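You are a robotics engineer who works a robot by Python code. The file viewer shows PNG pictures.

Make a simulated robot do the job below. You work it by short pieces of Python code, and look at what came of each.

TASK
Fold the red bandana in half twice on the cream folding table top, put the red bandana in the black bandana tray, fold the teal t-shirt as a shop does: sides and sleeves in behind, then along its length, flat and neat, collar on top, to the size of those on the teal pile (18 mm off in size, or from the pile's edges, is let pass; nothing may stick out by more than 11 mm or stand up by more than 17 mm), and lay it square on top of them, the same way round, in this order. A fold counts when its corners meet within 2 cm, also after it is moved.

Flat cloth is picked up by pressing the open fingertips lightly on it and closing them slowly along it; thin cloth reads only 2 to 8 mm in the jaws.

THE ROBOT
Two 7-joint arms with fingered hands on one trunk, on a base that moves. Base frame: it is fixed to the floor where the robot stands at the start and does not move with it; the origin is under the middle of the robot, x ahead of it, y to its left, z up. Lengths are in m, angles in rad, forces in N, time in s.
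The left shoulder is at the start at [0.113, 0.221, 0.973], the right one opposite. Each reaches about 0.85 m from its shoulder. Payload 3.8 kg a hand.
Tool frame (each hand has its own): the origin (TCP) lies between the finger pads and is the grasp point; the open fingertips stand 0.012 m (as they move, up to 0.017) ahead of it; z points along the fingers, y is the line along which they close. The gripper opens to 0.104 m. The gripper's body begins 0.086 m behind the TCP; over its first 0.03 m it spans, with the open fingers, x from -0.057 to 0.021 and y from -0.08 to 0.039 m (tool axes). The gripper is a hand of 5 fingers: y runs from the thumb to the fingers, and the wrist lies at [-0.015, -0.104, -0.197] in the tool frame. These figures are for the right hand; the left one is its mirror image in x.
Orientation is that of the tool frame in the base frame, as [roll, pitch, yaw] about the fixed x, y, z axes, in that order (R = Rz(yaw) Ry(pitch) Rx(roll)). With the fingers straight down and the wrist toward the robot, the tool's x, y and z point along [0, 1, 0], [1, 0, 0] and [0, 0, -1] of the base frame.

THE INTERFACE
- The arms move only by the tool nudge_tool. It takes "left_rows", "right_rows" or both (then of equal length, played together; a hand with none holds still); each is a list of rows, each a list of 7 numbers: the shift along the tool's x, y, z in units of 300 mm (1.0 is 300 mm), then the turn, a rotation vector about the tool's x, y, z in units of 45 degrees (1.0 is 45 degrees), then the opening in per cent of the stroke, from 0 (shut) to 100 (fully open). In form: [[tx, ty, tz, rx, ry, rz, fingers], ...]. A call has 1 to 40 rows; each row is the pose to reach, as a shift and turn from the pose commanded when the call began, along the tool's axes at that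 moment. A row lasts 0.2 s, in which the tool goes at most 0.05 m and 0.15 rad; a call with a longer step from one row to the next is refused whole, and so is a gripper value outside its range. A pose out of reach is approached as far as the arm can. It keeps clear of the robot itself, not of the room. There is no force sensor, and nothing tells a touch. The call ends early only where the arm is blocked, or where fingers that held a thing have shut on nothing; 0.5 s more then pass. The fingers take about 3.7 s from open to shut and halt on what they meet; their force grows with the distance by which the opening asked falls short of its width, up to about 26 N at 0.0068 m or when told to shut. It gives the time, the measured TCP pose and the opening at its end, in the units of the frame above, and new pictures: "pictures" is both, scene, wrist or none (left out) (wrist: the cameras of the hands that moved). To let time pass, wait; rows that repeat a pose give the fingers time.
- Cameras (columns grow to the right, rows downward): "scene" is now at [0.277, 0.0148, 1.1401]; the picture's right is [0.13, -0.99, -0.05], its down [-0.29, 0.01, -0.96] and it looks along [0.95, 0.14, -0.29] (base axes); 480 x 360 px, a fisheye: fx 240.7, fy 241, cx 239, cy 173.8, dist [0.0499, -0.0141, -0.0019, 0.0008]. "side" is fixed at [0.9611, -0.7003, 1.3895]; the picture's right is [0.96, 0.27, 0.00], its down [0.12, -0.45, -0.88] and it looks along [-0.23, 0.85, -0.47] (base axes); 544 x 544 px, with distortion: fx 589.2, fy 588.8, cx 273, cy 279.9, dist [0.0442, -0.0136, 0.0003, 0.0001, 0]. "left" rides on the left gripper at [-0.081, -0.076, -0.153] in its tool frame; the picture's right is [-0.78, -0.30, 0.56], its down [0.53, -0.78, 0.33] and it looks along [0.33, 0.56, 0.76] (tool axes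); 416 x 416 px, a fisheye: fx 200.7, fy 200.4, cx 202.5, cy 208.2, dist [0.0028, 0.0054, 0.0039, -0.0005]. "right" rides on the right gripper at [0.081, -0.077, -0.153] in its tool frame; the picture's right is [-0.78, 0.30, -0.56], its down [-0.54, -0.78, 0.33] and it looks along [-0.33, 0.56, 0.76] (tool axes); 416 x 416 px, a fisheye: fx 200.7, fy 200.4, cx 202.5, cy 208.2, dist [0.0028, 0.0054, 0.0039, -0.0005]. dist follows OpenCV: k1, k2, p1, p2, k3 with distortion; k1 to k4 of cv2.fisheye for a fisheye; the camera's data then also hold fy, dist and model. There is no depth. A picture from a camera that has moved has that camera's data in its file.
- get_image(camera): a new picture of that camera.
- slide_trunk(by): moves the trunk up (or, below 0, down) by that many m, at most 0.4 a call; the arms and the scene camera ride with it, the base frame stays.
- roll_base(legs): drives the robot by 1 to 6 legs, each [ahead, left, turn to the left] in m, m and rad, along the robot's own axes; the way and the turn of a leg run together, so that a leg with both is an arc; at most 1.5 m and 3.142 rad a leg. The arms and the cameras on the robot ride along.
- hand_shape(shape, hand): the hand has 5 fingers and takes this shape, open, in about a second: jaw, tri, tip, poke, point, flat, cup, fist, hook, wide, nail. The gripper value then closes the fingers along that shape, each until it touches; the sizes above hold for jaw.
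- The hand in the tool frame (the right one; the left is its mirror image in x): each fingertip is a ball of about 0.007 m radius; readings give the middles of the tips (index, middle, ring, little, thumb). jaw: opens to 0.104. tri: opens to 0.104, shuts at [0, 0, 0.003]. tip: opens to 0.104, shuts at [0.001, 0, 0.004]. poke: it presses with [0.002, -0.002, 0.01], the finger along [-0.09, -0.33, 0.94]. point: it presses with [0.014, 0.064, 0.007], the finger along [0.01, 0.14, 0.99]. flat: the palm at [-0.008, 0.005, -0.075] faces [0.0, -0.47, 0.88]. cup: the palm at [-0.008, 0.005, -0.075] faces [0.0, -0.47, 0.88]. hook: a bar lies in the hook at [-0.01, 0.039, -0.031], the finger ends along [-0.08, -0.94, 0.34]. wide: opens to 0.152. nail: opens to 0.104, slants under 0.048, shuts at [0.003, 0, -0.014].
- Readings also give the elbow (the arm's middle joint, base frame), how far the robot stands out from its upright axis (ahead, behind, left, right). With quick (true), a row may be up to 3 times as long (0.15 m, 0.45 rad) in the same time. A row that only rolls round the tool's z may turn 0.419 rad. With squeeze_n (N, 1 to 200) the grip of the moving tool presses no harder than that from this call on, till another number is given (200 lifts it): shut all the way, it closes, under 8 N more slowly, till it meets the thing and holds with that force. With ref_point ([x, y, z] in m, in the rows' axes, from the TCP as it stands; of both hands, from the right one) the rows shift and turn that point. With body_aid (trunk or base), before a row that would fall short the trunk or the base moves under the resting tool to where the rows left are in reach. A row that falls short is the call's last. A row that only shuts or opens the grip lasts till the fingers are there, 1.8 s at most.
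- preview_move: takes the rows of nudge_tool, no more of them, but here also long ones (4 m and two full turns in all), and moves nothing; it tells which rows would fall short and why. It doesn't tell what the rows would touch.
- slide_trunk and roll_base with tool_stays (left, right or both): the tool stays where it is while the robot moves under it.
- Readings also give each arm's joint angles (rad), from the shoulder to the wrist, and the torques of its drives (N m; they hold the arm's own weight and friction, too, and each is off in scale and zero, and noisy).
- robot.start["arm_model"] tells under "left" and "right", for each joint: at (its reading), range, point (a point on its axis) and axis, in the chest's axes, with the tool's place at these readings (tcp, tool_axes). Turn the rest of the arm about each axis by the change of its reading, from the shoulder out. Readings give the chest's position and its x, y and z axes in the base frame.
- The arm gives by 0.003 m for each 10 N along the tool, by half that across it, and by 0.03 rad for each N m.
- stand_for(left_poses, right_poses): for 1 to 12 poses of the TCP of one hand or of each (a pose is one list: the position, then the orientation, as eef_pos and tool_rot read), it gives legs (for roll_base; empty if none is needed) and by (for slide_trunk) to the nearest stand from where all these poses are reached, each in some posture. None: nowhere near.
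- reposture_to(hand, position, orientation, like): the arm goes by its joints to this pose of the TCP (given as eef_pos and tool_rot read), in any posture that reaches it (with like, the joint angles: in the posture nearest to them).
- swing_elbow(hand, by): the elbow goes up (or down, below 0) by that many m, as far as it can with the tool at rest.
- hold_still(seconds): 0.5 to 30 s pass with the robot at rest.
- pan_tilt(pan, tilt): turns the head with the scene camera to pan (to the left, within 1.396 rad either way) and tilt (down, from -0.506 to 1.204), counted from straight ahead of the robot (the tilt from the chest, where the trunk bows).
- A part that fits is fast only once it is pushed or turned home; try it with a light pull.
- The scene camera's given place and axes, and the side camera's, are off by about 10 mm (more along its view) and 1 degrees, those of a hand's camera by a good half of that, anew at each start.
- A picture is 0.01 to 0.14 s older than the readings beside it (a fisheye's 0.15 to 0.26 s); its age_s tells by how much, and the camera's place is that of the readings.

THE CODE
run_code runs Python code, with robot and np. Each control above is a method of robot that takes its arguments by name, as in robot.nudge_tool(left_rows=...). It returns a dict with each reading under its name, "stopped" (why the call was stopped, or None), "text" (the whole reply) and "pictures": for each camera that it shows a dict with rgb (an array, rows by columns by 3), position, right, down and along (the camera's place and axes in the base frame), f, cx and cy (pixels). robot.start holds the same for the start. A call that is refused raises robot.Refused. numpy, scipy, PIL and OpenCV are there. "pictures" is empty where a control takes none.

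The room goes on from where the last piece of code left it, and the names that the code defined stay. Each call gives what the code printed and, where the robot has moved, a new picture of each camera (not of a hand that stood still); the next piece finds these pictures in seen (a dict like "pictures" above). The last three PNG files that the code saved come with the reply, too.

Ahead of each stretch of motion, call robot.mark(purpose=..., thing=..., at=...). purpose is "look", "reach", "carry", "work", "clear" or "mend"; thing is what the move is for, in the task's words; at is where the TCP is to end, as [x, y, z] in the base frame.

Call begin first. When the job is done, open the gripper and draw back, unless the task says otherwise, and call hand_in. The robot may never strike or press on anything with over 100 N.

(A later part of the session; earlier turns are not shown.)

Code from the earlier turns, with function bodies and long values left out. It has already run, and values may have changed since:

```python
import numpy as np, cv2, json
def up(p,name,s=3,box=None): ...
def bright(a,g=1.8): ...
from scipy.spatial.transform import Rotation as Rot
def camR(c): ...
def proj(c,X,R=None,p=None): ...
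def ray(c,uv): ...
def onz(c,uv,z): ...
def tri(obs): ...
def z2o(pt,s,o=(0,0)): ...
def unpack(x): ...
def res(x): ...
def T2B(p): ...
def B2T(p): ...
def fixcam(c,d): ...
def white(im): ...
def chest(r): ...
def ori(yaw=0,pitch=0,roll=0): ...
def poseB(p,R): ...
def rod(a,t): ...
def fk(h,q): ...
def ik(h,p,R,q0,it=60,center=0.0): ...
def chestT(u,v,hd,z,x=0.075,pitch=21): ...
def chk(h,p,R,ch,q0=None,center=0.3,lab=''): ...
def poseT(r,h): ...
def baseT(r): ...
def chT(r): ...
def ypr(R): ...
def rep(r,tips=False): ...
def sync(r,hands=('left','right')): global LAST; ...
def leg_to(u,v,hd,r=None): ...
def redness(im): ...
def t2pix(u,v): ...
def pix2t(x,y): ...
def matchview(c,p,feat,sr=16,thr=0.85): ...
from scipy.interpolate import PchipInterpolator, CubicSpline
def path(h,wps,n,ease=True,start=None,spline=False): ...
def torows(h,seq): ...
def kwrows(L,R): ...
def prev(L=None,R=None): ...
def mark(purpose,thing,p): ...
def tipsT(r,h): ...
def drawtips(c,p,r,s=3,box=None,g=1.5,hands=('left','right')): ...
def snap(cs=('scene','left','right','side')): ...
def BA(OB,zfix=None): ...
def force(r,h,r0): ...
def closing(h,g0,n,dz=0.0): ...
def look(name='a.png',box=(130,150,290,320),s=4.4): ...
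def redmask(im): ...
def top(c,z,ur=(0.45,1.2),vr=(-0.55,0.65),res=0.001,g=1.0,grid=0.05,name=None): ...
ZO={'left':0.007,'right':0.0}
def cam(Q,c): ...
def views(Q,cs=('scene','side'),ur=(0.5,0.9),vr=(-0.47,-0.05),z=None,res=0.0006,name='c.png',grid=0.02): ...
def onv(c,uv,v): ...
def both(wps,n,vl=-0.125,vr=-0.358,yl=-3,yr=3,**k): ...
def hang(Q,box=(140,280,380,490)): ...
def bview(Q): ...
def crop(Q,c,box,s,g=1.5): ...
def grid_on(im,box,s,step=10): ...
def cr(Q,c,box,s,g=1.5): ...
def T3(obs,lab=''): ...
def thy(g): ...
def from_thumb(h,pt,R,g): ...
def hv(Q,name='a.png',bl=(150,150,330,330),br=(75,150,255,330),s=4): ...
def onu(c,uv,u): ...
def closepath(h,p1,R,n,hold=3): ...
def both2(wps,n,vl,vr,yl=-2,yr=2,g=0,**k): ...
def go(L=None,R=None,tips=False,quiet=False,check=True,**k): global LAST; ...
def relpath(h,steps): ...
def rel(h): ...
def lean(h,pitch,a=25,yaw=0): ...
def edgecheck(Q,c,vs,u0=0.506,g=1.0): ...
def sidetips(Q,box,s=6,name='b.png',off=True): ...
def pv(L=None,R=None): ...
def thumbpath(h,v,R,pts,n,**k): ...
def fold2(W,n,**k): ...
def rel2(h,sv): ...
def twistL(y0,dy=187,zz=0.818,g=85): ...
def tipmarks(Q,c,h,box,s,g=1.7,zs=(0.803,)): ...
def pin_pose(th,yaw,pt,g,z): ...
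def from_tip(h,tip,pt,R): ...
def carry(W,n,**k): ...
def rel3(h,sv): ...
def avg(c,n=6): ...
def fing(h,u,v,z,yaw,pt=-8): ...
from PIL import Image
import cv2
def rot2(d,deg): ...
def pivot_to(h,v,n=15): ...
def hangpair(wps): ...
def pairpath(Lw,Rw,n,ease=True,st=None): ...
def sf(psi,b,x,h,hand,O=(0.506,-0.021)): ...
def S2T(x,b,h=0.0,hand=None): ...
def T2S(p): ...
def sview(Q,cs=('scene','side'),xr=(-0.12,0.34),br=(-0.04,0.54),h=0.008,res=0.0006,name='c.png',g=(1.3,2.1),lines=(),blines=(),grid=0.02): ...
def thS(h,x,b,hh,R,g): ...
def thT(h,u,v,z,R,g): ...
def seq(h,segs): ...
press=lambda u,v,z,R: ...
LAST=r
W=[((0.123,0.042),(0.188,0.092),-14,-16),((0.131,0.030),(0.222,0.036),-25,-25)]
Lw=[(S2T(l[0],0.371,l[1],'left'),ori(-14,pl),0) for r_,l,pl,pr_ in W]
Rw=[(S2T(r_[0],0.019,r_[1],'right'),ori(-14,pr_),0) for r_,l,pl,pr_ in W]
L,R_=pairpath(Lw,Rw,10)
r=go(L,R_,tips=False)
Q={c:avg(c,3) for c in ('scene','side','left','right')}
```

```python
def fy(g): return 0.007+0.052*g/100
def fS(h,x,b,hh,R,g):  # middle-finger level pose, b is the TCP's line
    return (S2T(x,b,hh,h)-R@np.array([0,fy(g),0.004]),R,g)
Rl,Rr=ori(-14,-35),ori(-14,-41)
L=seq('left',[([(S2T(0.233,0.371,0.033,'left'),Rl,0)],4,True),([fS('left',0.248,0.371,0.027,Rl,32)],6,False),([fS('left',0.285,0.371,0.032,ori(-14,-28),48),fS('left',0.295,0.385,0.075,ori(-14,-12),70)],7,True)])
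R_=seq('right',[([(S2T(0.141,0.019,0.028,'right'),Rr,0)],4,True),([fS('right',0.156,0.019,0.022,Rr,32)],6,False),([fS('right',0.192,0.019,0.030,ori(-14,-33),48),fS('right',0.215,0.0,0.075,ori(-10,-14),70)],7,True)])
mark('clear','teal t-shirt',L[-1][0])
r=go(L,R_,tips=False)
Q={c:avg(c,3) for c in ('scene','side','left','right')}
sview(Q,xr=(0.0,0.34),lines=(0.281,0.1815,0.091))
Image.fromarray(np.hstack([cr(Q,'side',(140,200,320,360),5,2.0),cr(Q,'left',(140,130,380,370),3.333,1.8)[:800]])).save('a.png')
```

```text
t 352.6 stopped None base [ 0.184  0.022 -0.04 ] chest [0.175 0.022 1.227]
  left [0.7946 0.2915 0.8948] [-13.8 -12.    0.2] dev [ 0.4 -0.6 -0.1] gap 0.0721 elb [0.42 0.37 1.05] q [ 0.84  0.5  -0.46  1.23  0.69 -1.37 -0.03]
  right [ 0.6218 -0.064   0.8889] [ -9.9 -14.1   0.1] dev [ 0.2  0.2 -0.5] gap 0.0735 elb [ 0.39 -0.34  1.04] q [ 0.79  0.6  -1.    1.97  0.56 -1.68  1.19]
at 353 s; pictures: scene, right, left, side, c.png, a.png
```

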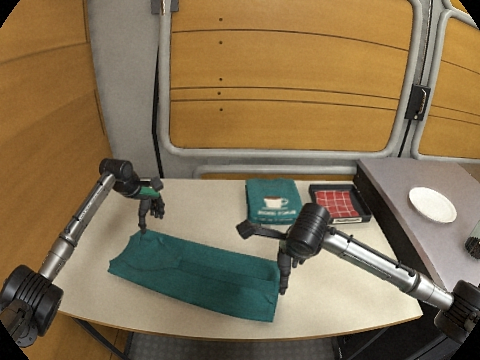

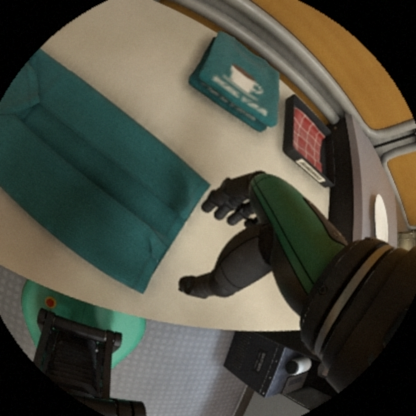

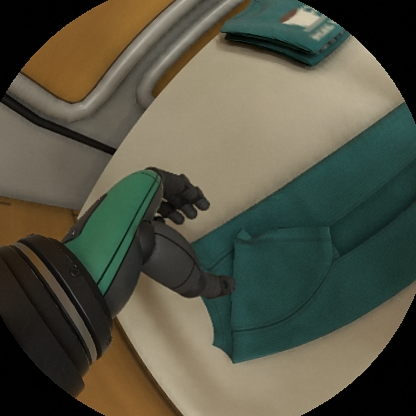

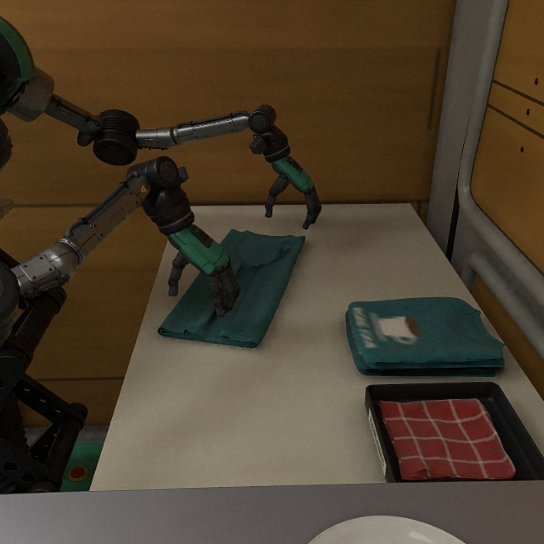

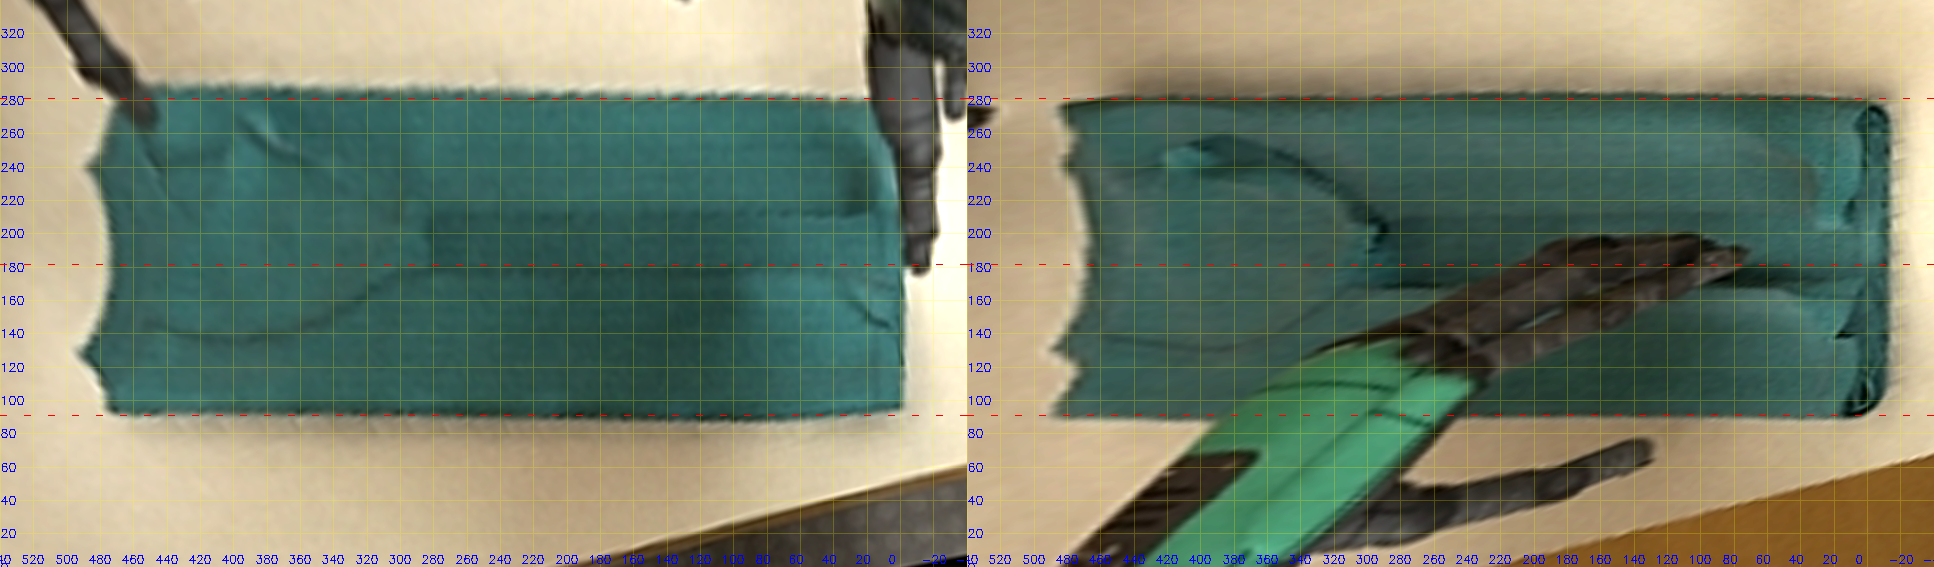

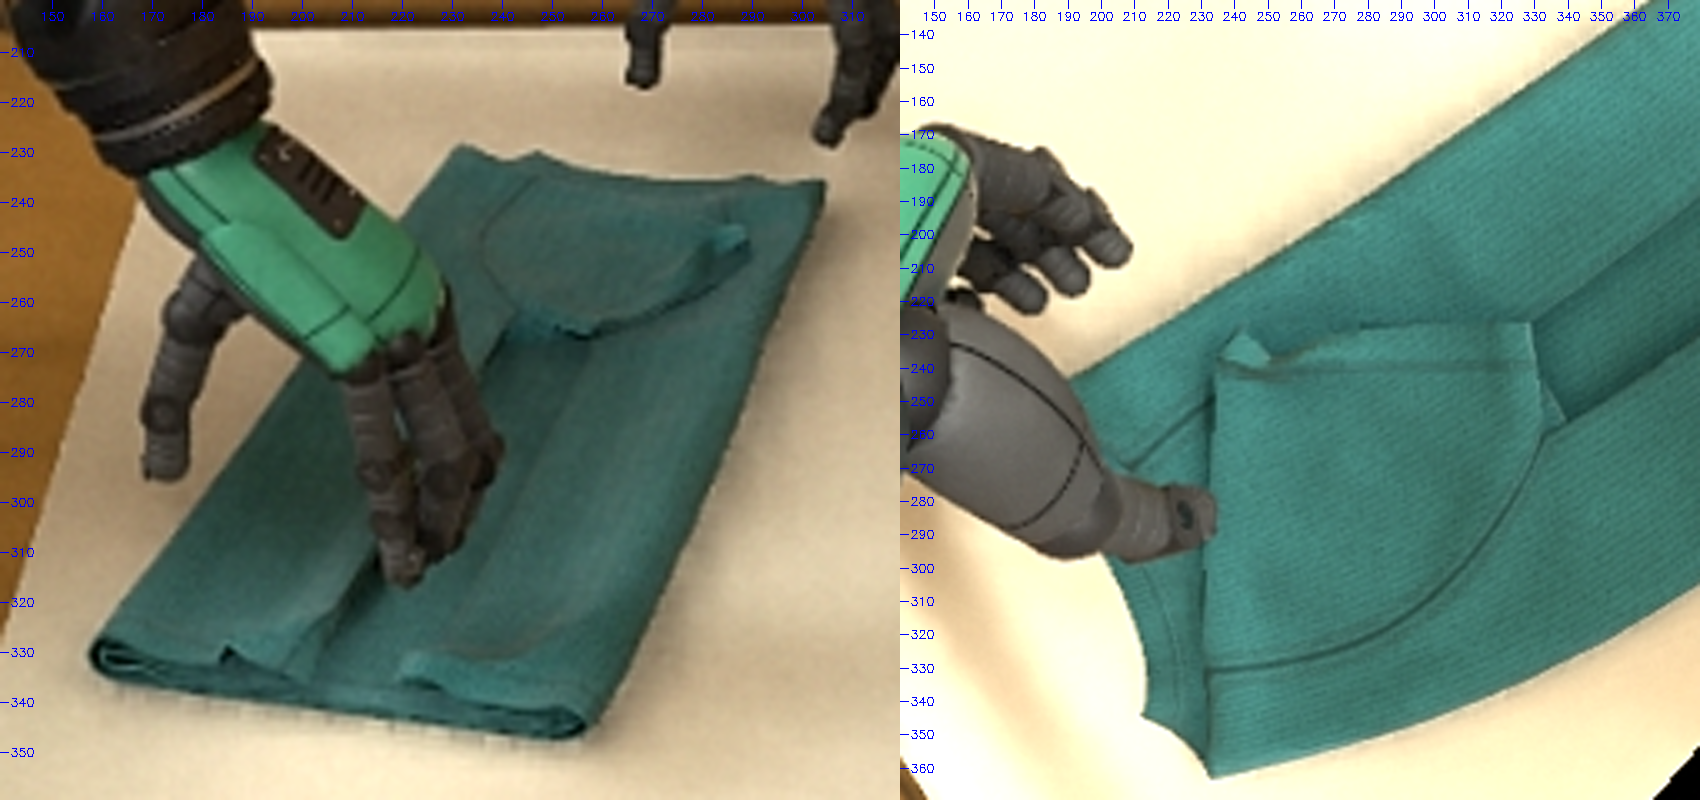

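```python
C0=S2T(0.186,0.245)[:2]; print(C0)
def spt(psi,C,x,b):
    s,c=np.sin(np.radians(psi)),np.cos(np.radians(psi)); dx,db=x-0.186,b-0.245
    return np.array([C[0]+db*s+dx*c,C[1]+db*c-dx*s])
def twist_rows(n,yl0,yr0,zl,zr,kl=1,kr=1,pl=(0.20,0.372),pr=(0.192,0.065)):
    L=[];R_=[]
    ks=[0,0.42,0.72,0.92,1]; PS=PchipInterpolator(ks,[14.3,50,75,89,90]); CC=PchipInterpolator(ks,[C0,(0.724,0.160),(0.735,0.143),(0.724,0.136),(0.7135,0.135)])
    for i in range(0,n+1):
        t=i/n; t=0.45*t+0.55*(3*t*t-2*t**3); psi=float(PS(t)); C=CC(t)
        a=spt(psi,C,*pl); b=spt(psi,C,*pr)
        L.append(list(fing('left',a[0],a[1],zl,yl0-kl*(psi-14.3)))); R_.append(list(fing('right',b[0],b[1],zr,yr0-kr*(psi-14.3))))
    return L,R_
ch=chT(LAST)
for yl0,yr0 in ((20,75),(30,85)):
    L,R_=twist_rows(20,yl0,yr0,0.811,0.8065)
    q=LAST['left_joint angles']
    for i in (0,7,14,20): q=chk('left',L[i][0],L[i][1],ch,q)
    q=LAST['right_joint angles']
    for i in (0,7,14,20): q=chk('right',R_[i][0],R_[i][1],ch,q)
    up_=np.array([0,0,0.03])
    La=path('left',[(L[0][0]+up_,L[0][1],100),L[0]],14); Ra=path('right',[(R_[0][0]+up_,R_[0][1],100),R_[0]],14)
    print(robot.preview_move(**kwrows(La+L[1:],Ra+R_[1:]))['text'][:400])
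```

```text
[0.69445168 0.17326704]
 l [0.69 0.26 0.83] err 0.000 q [ 0.43  0.65 -0.54  1.77  0.34 -1.42  0.9 ] marg 0.59 j6 elb [0.32 0.41 1.01]
 l [0.75 0.25 0.83] err 0.000 q [ 0.69  0.64 -0.7   1.47  0.66 -1.16  0.39] marg 0.84 j6 elb [0.38 0.4  1.04]
 l [0.81 0.19 0.83] err 0.000 q [ 1.01  0.4  -0.88  0.92  1.11 -1.06 -0.48] marg 0.81 j2 elb [0.45 0.34 1.08]
 l [0.8  0.16 0.83] err 0.000 q [ 1.05  0.39 -0.96  0.9   1.25 -1.08 -0.69] marg 0.79 j2 elb [0.46 0.33 1.08]
 r [ 0.63 -0.06  0.82] err 0.000 q [ 0.92  0.71 -1.22  1.67  1.27 -1.02 -0.5 ] marg 0.84 j4 elb [ 0.4  -0.37  1.07]
 r [ 0.56 -0.01  0.82] err 0.000 q [ 0.81  0.74 -1.29  2.02  0.71 -1.07  0.41] marg 0.50 j4 elb [ 0.38 -0.37  1.06]
 r [0.5  0.09 0.82] err 0.000 q [ 0.72  0.31 -1.42  1.97  0.22 -1.58  1.26] marg 0.43 j6 elb [ 0.39 -0.26  1.  ]
 r [0.48 0.14 0.82] err 0.000 q [ 0.77  0.11 -1.53  1.84  0.2  -1.74  1.57] marg 0.26 j6 elb [ 0.4 -0.2  1. ]
every row is in reach
left fingertips at the last pose, as now bent (base frame): [[0.746, 0.358, 0.82], [0.757, 0.371, 0.82], [0.768, 0.383, 0.823], [0.78, 0.393, 0.838], [0.683, 0.416, 0.833]]
right fingertips at the last pose, as now bent (base frame): [[0.453, 0.291, 0.808], [0.458, 0.275, 0.808], [0.464, 0.259, 0.812], [0.469, 0.246, 0.825], [0.372, 0.261, 0.822]]
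 l [0.69 0.25 0.83] err 0.000 q [ 0.47  0.58 -0.56  1.73  0.26 -1.51  1.06] marg 0.49 j6 elb [0.34 0.39 1.  ]
 l [0.75 0.24 0.83] err 0.000 q [ 0.7   0.6  -0.72  1.48  0.54 -1.23  0.61] marg 0.78 j6 elb [0.38 0.39 1.03]
 l [0.81 0.18 0.83] err 0.000 q [ 0.98  0.43 -0.9   1.04  0.98 -1.04 -0.18] marg 0.83 j2 elb [0.44 0.34 1.07]
 l [0.79 0.15 0.83] err 0.000 q [ 1.01  0.43 -0.98  1.05  1.13 -1.04 -0.39] marg 0.84 j2 elb [0.45 0.34 1.08]
 r [ 0.64 -0.06  0.82] err 0.000 q [ 0.96  0.67 -1.23  1.57  1.39 -1.07 -0.75] marg 0.93 j6 elb [ 0.41 -0.36  1.08]
 r [ 0.57 -0.02  0.82] err 0.000 q [ 0.85  0.76 -1.31  1.97  0.87 -1.01  0.16] marg 0.54 j4 elb [ 0.38 -0.38  1.07]
 r [0.5  0.08 0.82] err 0.000 q [ 0.74  0.39 -1.42  2.01  0.28 -1.47  1.1 ] marg 0.50 j4 elb [ 0.39 -0.28  1.01]
 r [0.47 0.13 0.82] err 0.000 q [ 0.77  0.19 -1.52  1.91  0.21 -1.65  1.41] marg 0.35 j6 elb [ 0.4  -0.22  1.  ]
every row is in reach
left fingertips at the last pose, as now bent (base frame): [[0.747, 0.354, 0.82], [0.755, 0.369, 0.82], [0.764, 0.382, 0.823], [0.774, 0.395, 0.838], [0.674, 0.4, 0.833]]
right fingertips at the last pose, as now bent (base frame): [[0.451, 0.287, 0.808], [0.459, 0.272, 0.808], [0.467, 0.257, 0.812], [0.475, 0.246, 0.825], [0.376, 0.244, 0.822]]
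at 353 s; pictures: scene, side
```

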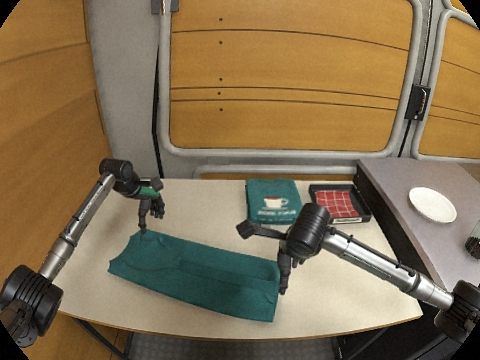

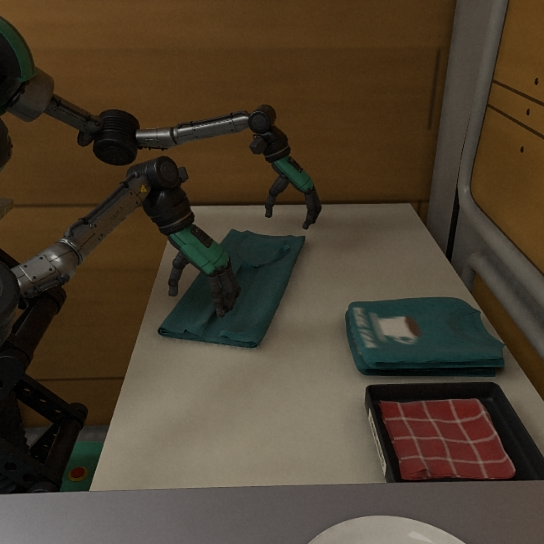

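```python
PL,PR=(0.250,0.377),(0.158,0.058)
L,R_=twist_rows(24,15,70,0.811,0.8075,pl=PL,pr=PR)
TW=(L,R_)
e1=S2T(1,0)-S2T(0,0)
La=path('left',[(L[0][0]+np.array([0,0,0.035])-0.008*e1,L[0][1],100)],9); La+=path('left',[L[0]],4,start=La[-1])
Ra=path('right',[(R_[0][0]+np.array([0,0,0.035]),R_[0][1],100)],9,ease=False); Ra+=path('right',[R_[0]],4,start=Ra[-1])
print([Rot.from_matrix(a[1].T@b[1]).magnitude().round(3) for a,b in zip(Ra,Ra[1:])])
La=path('left',[(L[0][0]+np.array([0,0,0.035])-0.008*e1,L[0][1],100)],12); La+=path('left',[L[0]],4,start=La[-1])
Ra=path('right',[(R_[0][0]+np.array([0,0,0.035]),R_[0][1],100)],12); Ra+=path('right',[R_[0]],4,start=Ra[-1])
mark('reach','teal t-shirt',La[-1][0])
r=go(La,Ra,tips=True)
for h in ('left','right'): print(h,np.array([T2S(p) for p in tipsT(r,h)-np.array([0,0,ZO[h]])]))
Q=snap()
sview(Q,xr=(0.0,0.34),lines=(0.281,0.1815,0.091))
hv(Q,bl=(130,130,330,330),br=(100,130,300,330),s=4.5)
```

```text
Traceback (most recent call last):
  File "code161", line 8, in <module>
    print([Rot.from_matrix(a[1].T@b[1]).magnitude().round(3) for a,b in zip(Ra,Ra[1:])])
           ^^^^^^^^^^^^^^^^^^^^^^^^^^^^^^^^^^^^^^^^^^^^^^
AttributeError: 'float' object has no attribute 'round'
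at 353 s; pictures: none, as the robot has not moved
```

```python
La=path('left',[(L[0][0]+np.array([0,0,0.035])-0.008*e1,L[0][1],100)],13); La+=path('left',[L[0]],4,start=La[-1])
Ra=path('right',[(R_[0][0]+np.array([0,0,0.035]),R_[0][1],100)],13); Ra+=path('right',[R_[0]],4,start=Ra[-1])
mark('reach','teal t-shirt',La[-1][0])
r=go(La,Ra,tips=True)
for h in ('left','right'): print(h,np.array([T2S(p) for p in tipsT(r,h)-np.array([0,0,ZO[h]])]))
Q=snap()
sview(Q,xr=(0.0,0.34),lines=(0.281,0.1815,0.091))
hv(Q,bl=(130,130,330,330),br=(100,130,300,330),s=4.5)
```

```text
t 356.6 stopped None base [ 0.184  0.022 -0.04 ] chest [0.174 0.022 1.228]
  left [0.7361 0.2596 0.8309] [15.3 -7.6 -0. ] dev [ 0.1 -0.1  0.7] gap 0.1026 elb [0.35 0.37 1.  ] q [ 0.52  0.5  -0.48  1.57  0.32 -1.36  0.69]
    tips [[-0.0059, 0.057, 0.0028], [0.0122, 0.0585, 0.0043], [0.0266, 0.0587, 0.0002], [0.0429, 0.0545, -0.017], [0.0001, -0.059, 0.0015]] tq [8.34, 3.98, 3.59, 4.48, -0.15, 0.41, 0.04]
  right [ 0.5914 -0.0518  0.8205] [69.8 -7.8 -0.3] dev [ 0.4 -0.1  0.8] gap 0.0994 elb [ 0.37 -0.38  1.06] q [ 0.78  0.77 -1.13  1.86  1.09 -1.04 -0.3 ]
    tips [[0.0053, 0.058, 0.0022], [-0.0105, 0.0586, 0.0043], [-0.0279, 0.0595, 0.0011], [-0.0423, 0.0565, -0.019], [-0.0003, -0.0595, 0.0014]] tq [11.27, 3.91, 6.62, 3.48, 0.17, 0.75, -0.04]
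left [[0.2567 0.3616 0.0136]
 [0.2489 0.378  0.0119]
 [0.2424 0.3908 0.0159]
 [0.2327 0.4041 0.0335]
 [0.1539 0.3101 0.0302]]
right [[ 0.1424  0.0589  0.0105]
 [ 0.1581  0.0576  0.0084]
 [ 0.1756  0.0571  0.0115]
 [ 0.1898  0.0554  0.0319]
 [ 0.1359 -0.0574  0.0272]]
at 357 s; pictures: scene, right, left, side, c.png, a.png
```

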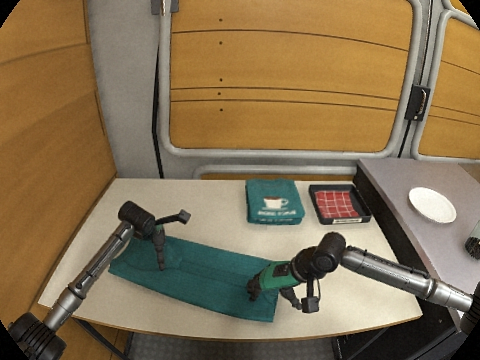

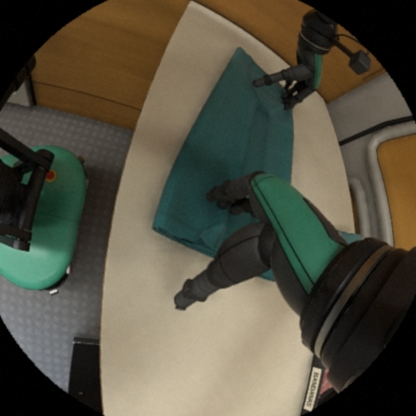

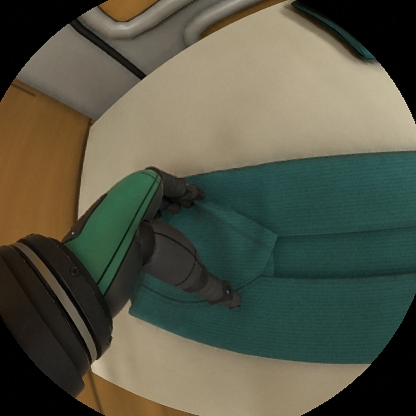

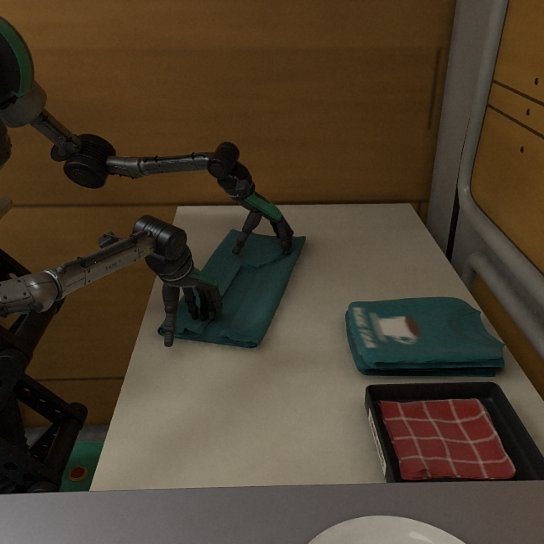

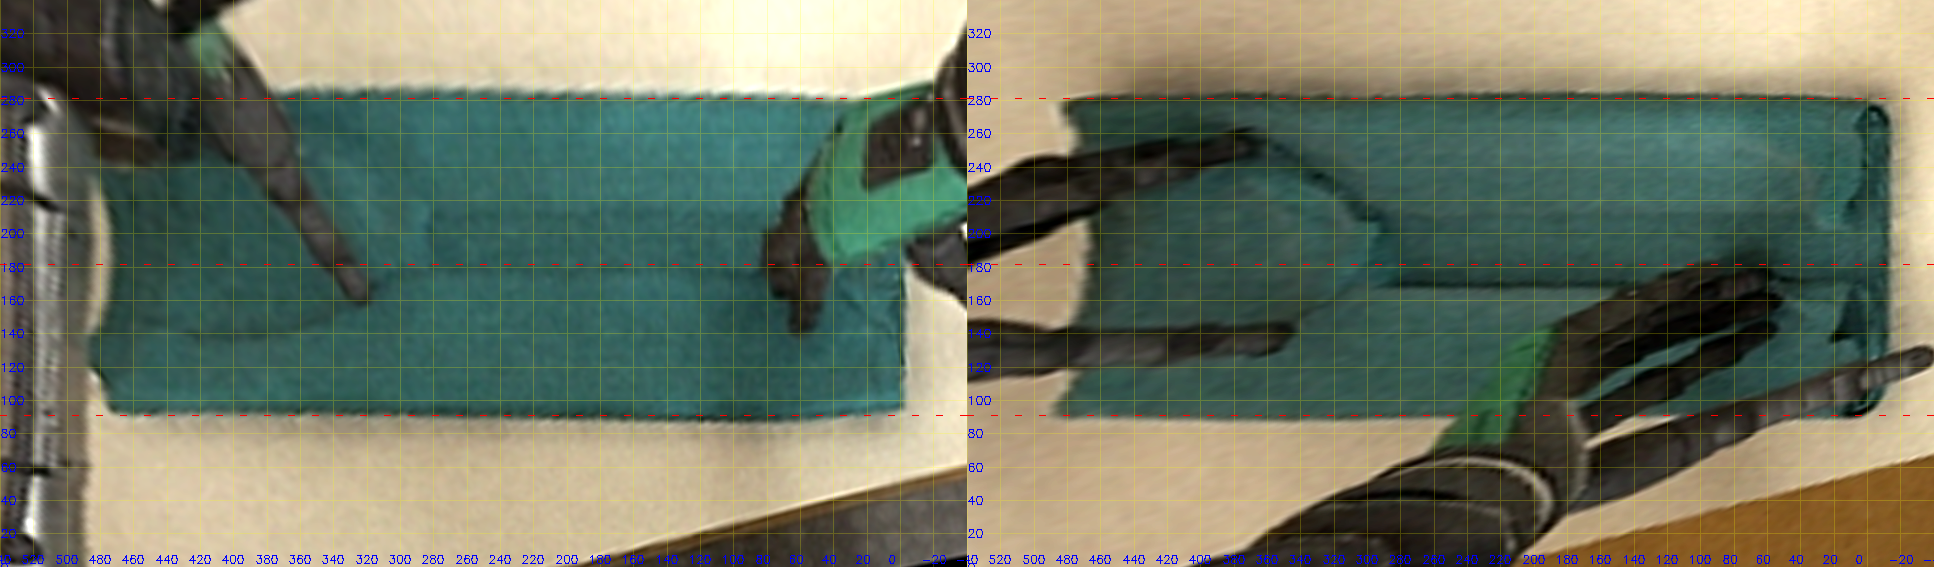

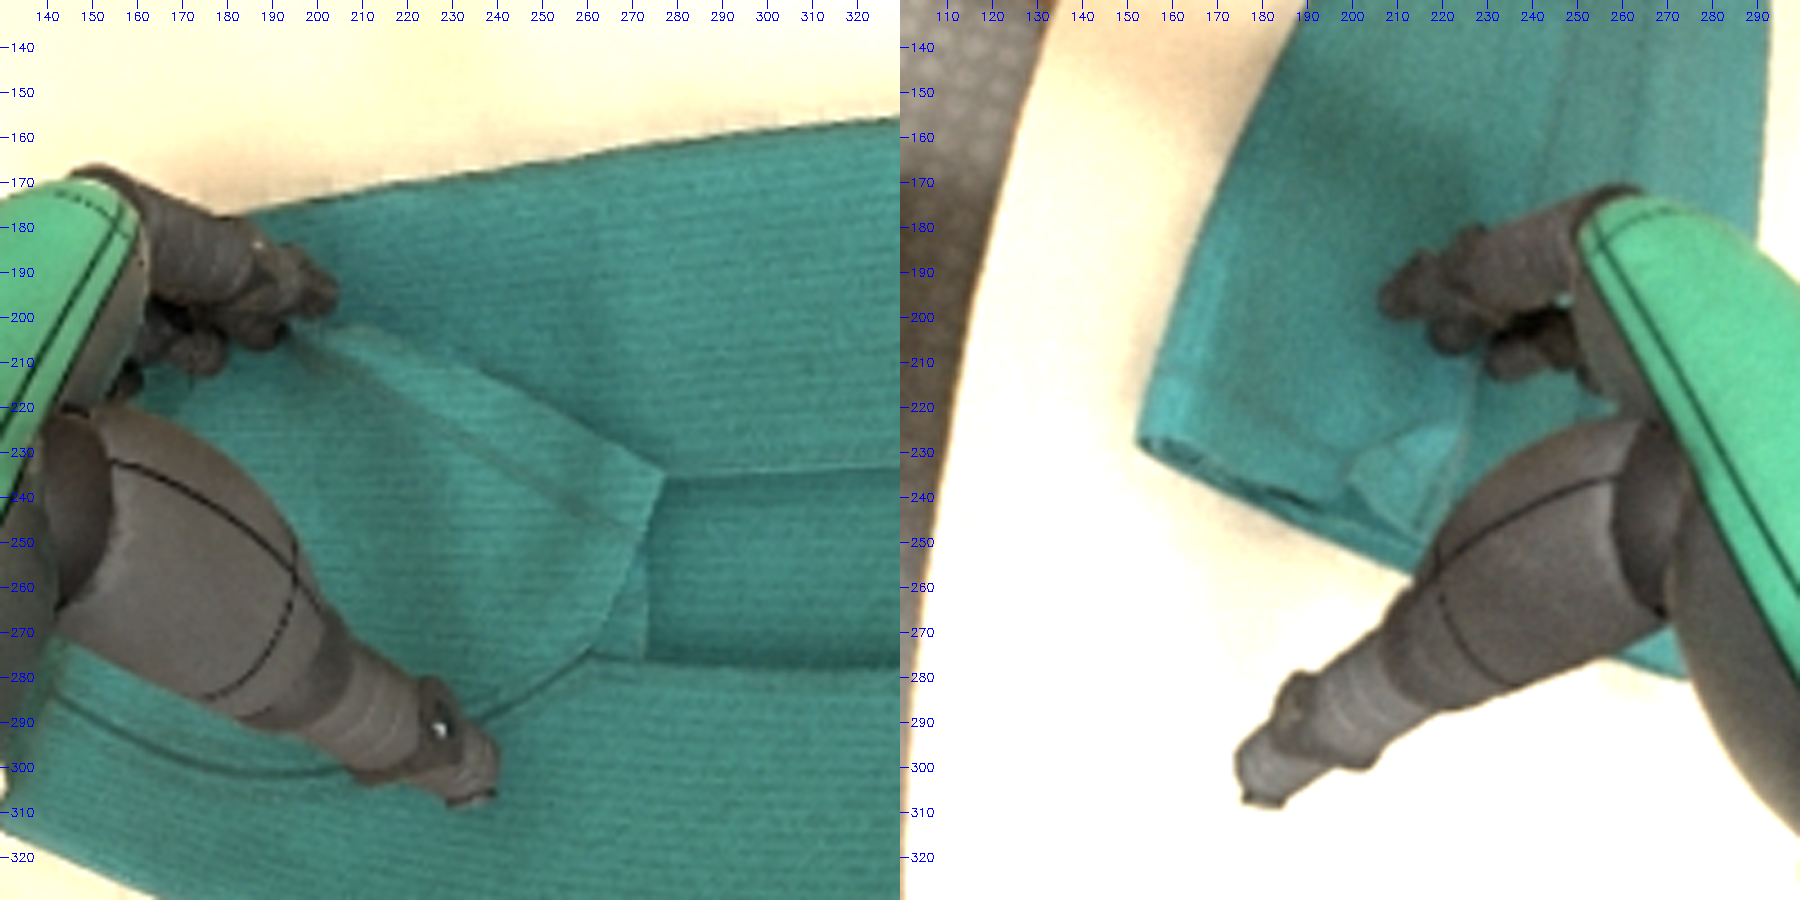

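```python
L,R_=twist_rows(24,15,70,0.8082,0.8055,pl=PL,pr=PR)
TW=(L,R_)
mark('work','teal t-shirt',R_[-1][0])
r=go(L[:9],R_[:9],tips=True)
for h in ('left','right'): print(h,(tipsT(r,h)-np.array([0,0,ZO[h]]))[1].round(4))
Q=snap()
views(Q,('scene','side'),ur=(0.44,1.02),vr=(-0.12,0.52),z=0.808,res=0.0007,grid=0.02)
hv(Q,bl=(130,130,330,330),br=(100,130,300,330),s=4.5)
```

```text
t 358.9 stopped None base [ 0.184  0.022 -0.04 ] chest [0.173 0.022 1.228]
  left [0.7919 0.2264 0.8304] [-9.7 -7.1  0.4] dev [0.7 0.5 3. ] gap 0.1018 elb [0.4  0.35 1.02] q [ 0.72  0.42 -0.55  1.26  0.54 -1.18  0.18]
    tips [[-0.0067, 0.0587, 0.0024], [0.0109, 0.0588, 0.0035], [0.0266, 0.0587, 0.0002], [0.0429, 0.0545, -0.017], [0.0001, -0.059, 0.0015]] tq [8.99, 2.21, 2.65, 3.35, 0.34, 0.25, -0.05]
  right [0.529  0.0042 0.8197] [45.1 -7.4 -0.3] dev [ 0.6 -0.5  2. ] gap 0.0994 elb [ 0.35 -0.36  1.02] q [ 0.6   0.68 -1.16  2.1   0.53 -1.19  0.45]
    tips [[0.0053, 0.058, 0.0022], [-0.0105, 0.0586, 0.0043], [-0.0268, 0.0597, 0.0001], [-0.0423, 0.0565, -0.019], [-0.0003, -0.0595, 0.0014]] tq [8.63, 1.06, 3.76, 4.03, 0.18, 0.47, -0.09]
left [0.8508 0.2274 0.8128]
right [0.577  0.0376 0.8079]
at 359 s; pictures: scene, right, left, side, c.png, a.png
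```

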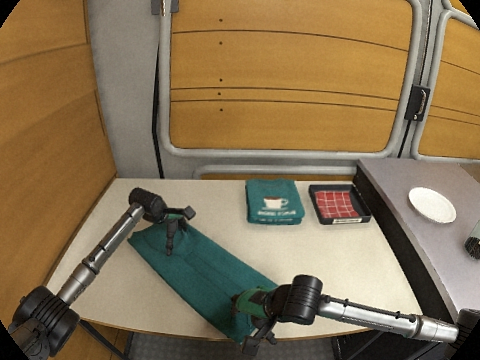

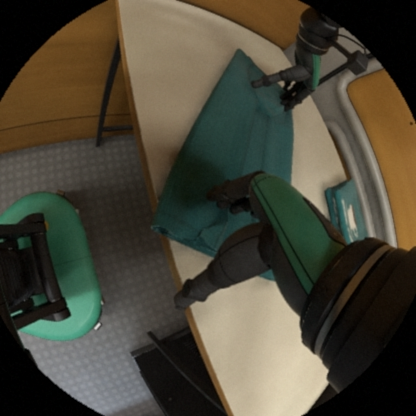

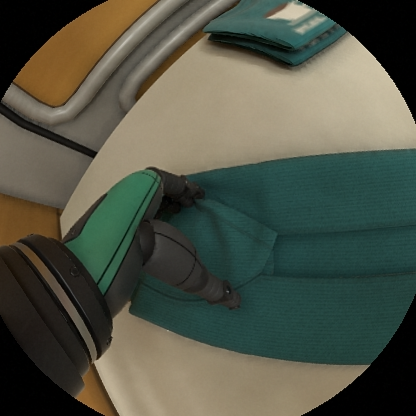

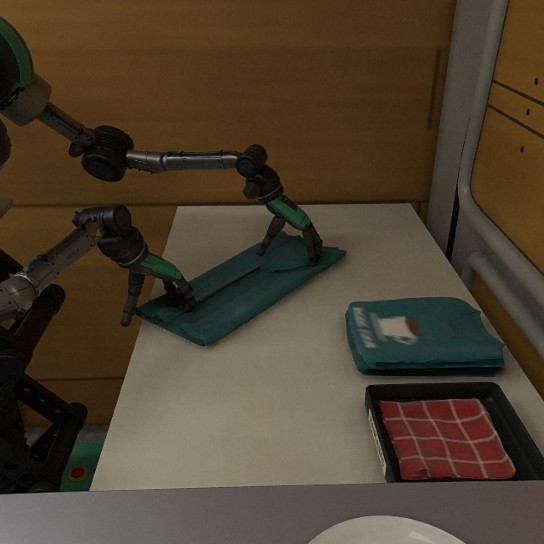

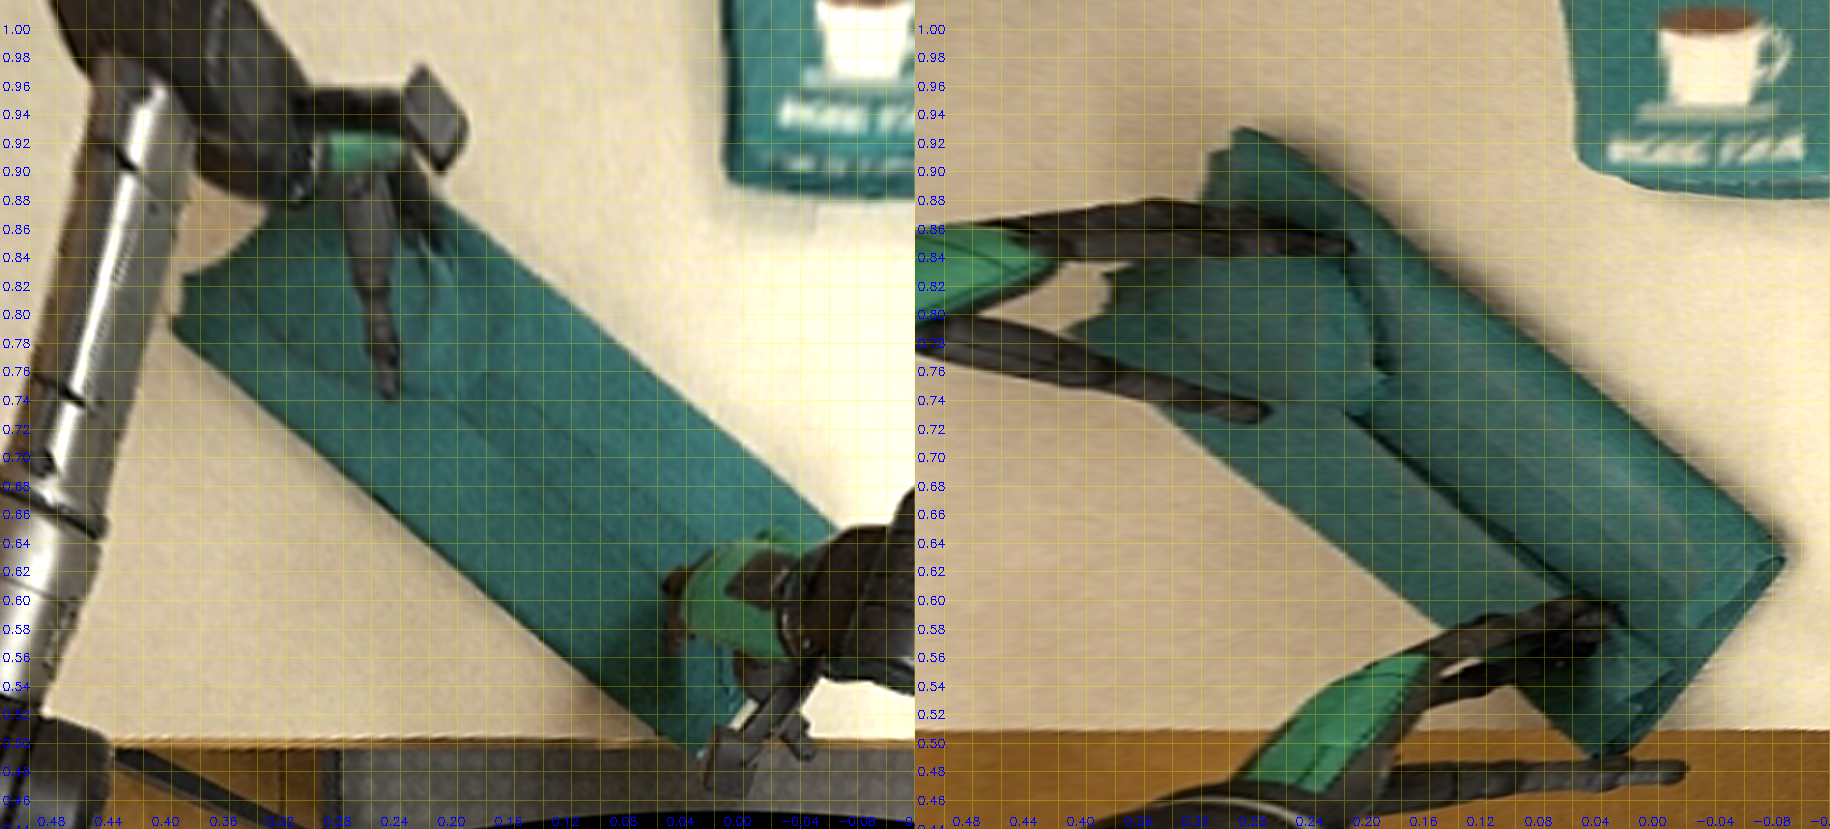

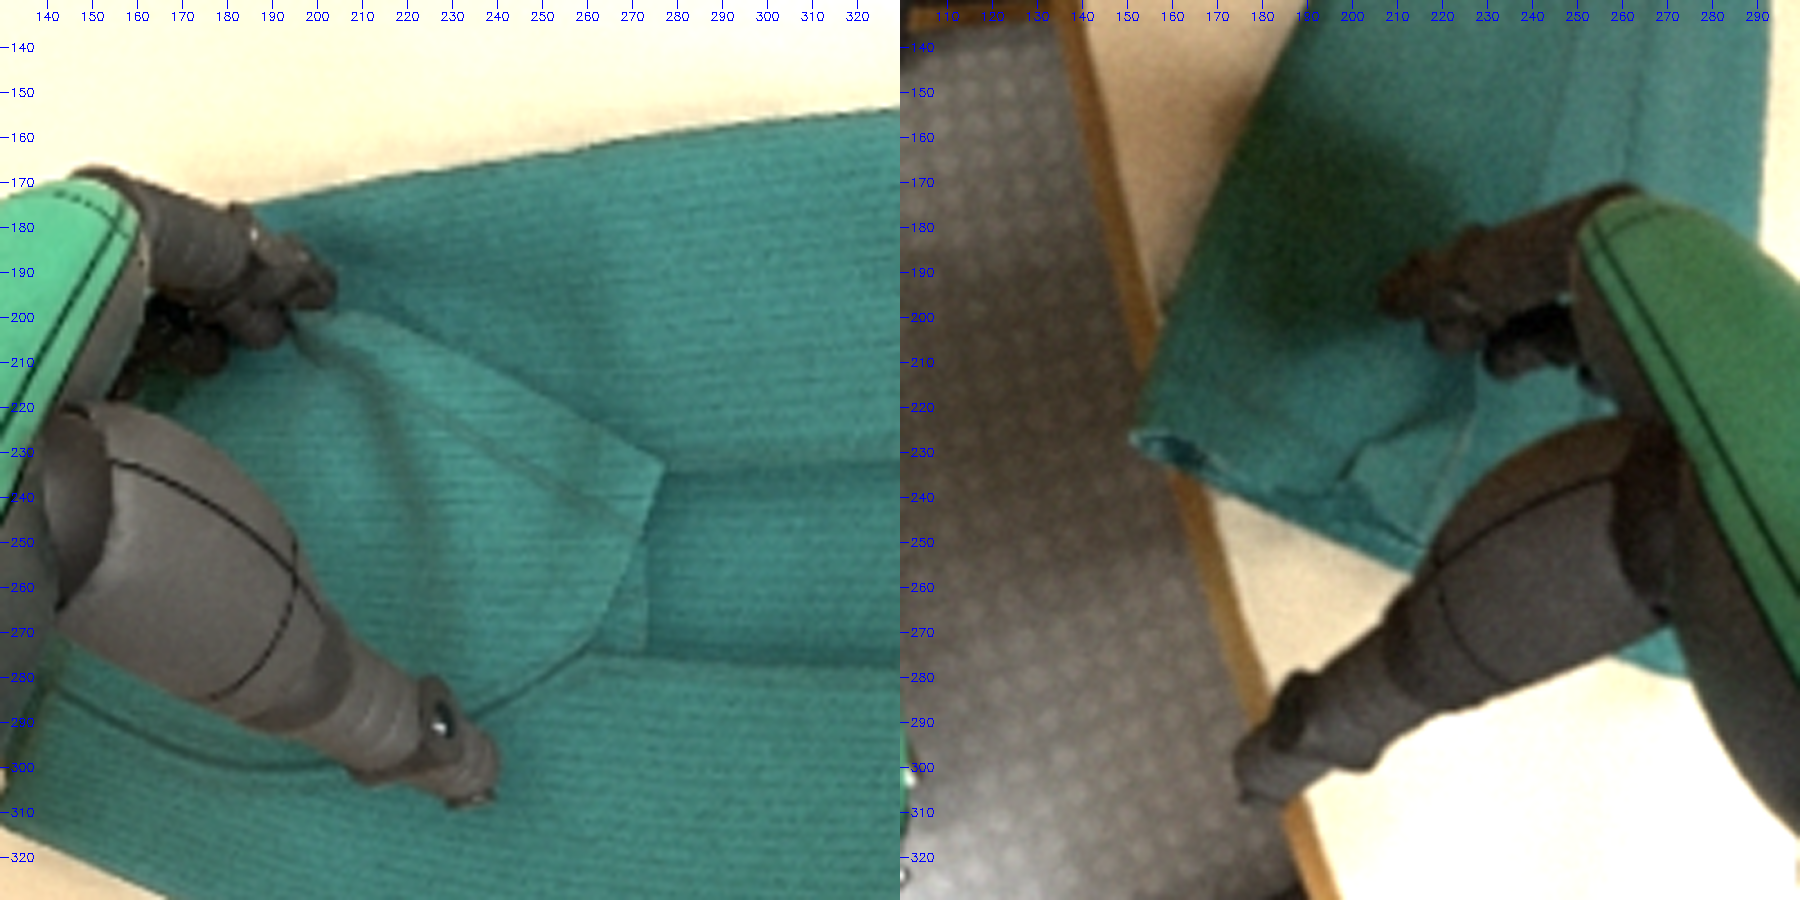

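```python
L,R_=twist_rows(24,15,70,0.8092,0.8057,pl=PL,pr=PR)
r=go(L[9:],R_[9:],tips=True)
for h in ('left','right'): print(h,(tipsT(r,h)-np.array([0,0,ZO[h]]))[1].round(4))
Q={c:avg(c,3) for c in ('scene','side','left','right')}
views(Q,('scene','side'),ur=(0.42,1.02),vr=(-0.08,0.36),z=0.808,res=0.0006,grid=0.02)
hv(Q,bl=(100,100,400,400),br=(60,100,360,400),s=3)
```

```text
t 362.6 stopped None base [ 0.184  0.022 -0.04 ] chest [0.174 0.022 1.227]
  left [0.8091 0.1149 0.8309] [-60.4  -7.4   0.3] dev [ 1.5 -1.2  2.5] gap 0.1017 elb [0.46 0.27 1.07] q [ 1.01  0.14 -0.62  0.74  0.94 -1.18 -0.85]
    tips [[-0.0067, 0.0587, 0.0024], [0.0111, 0.0604, 0.0044], [0.0266, 0.0587, 0.0002], [0.0424, 0.054, -0.0182], [0.0001, -0.059, 0.0015]] tq [10.03, 0.14, 1.62, 3.59, 0.17, -0.38, -0.03]
  right [0.4712 0.1803 0.8216] [-5.8 -7.   0.2] dev [1.2 0.6 3.7] gap 0.0996 elb [ 0.36 -0.15  0.98] q [ 0.59 -0.07 -1.41  1.69 -0.02 -1.81  1.5 ]
    tips [[0.0053, 0.058, 0.0022], [-0.0109, 0.0597, 0.0031], [-0.0268, 0.0597, 0.0001], [-0.0423, 0.0565, -0.019], [-0.0003, -0.0595, 0.0014]] tq [5.27, -5.58, 1.3, 3.36, 0.85, 0.23, -0.14]
left [0.8481 0.0688 0.8118]
right [0.5287 0.1635 0.8112]
at 363 s; pictures: scene, right, left, side, c.png, a.png
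```

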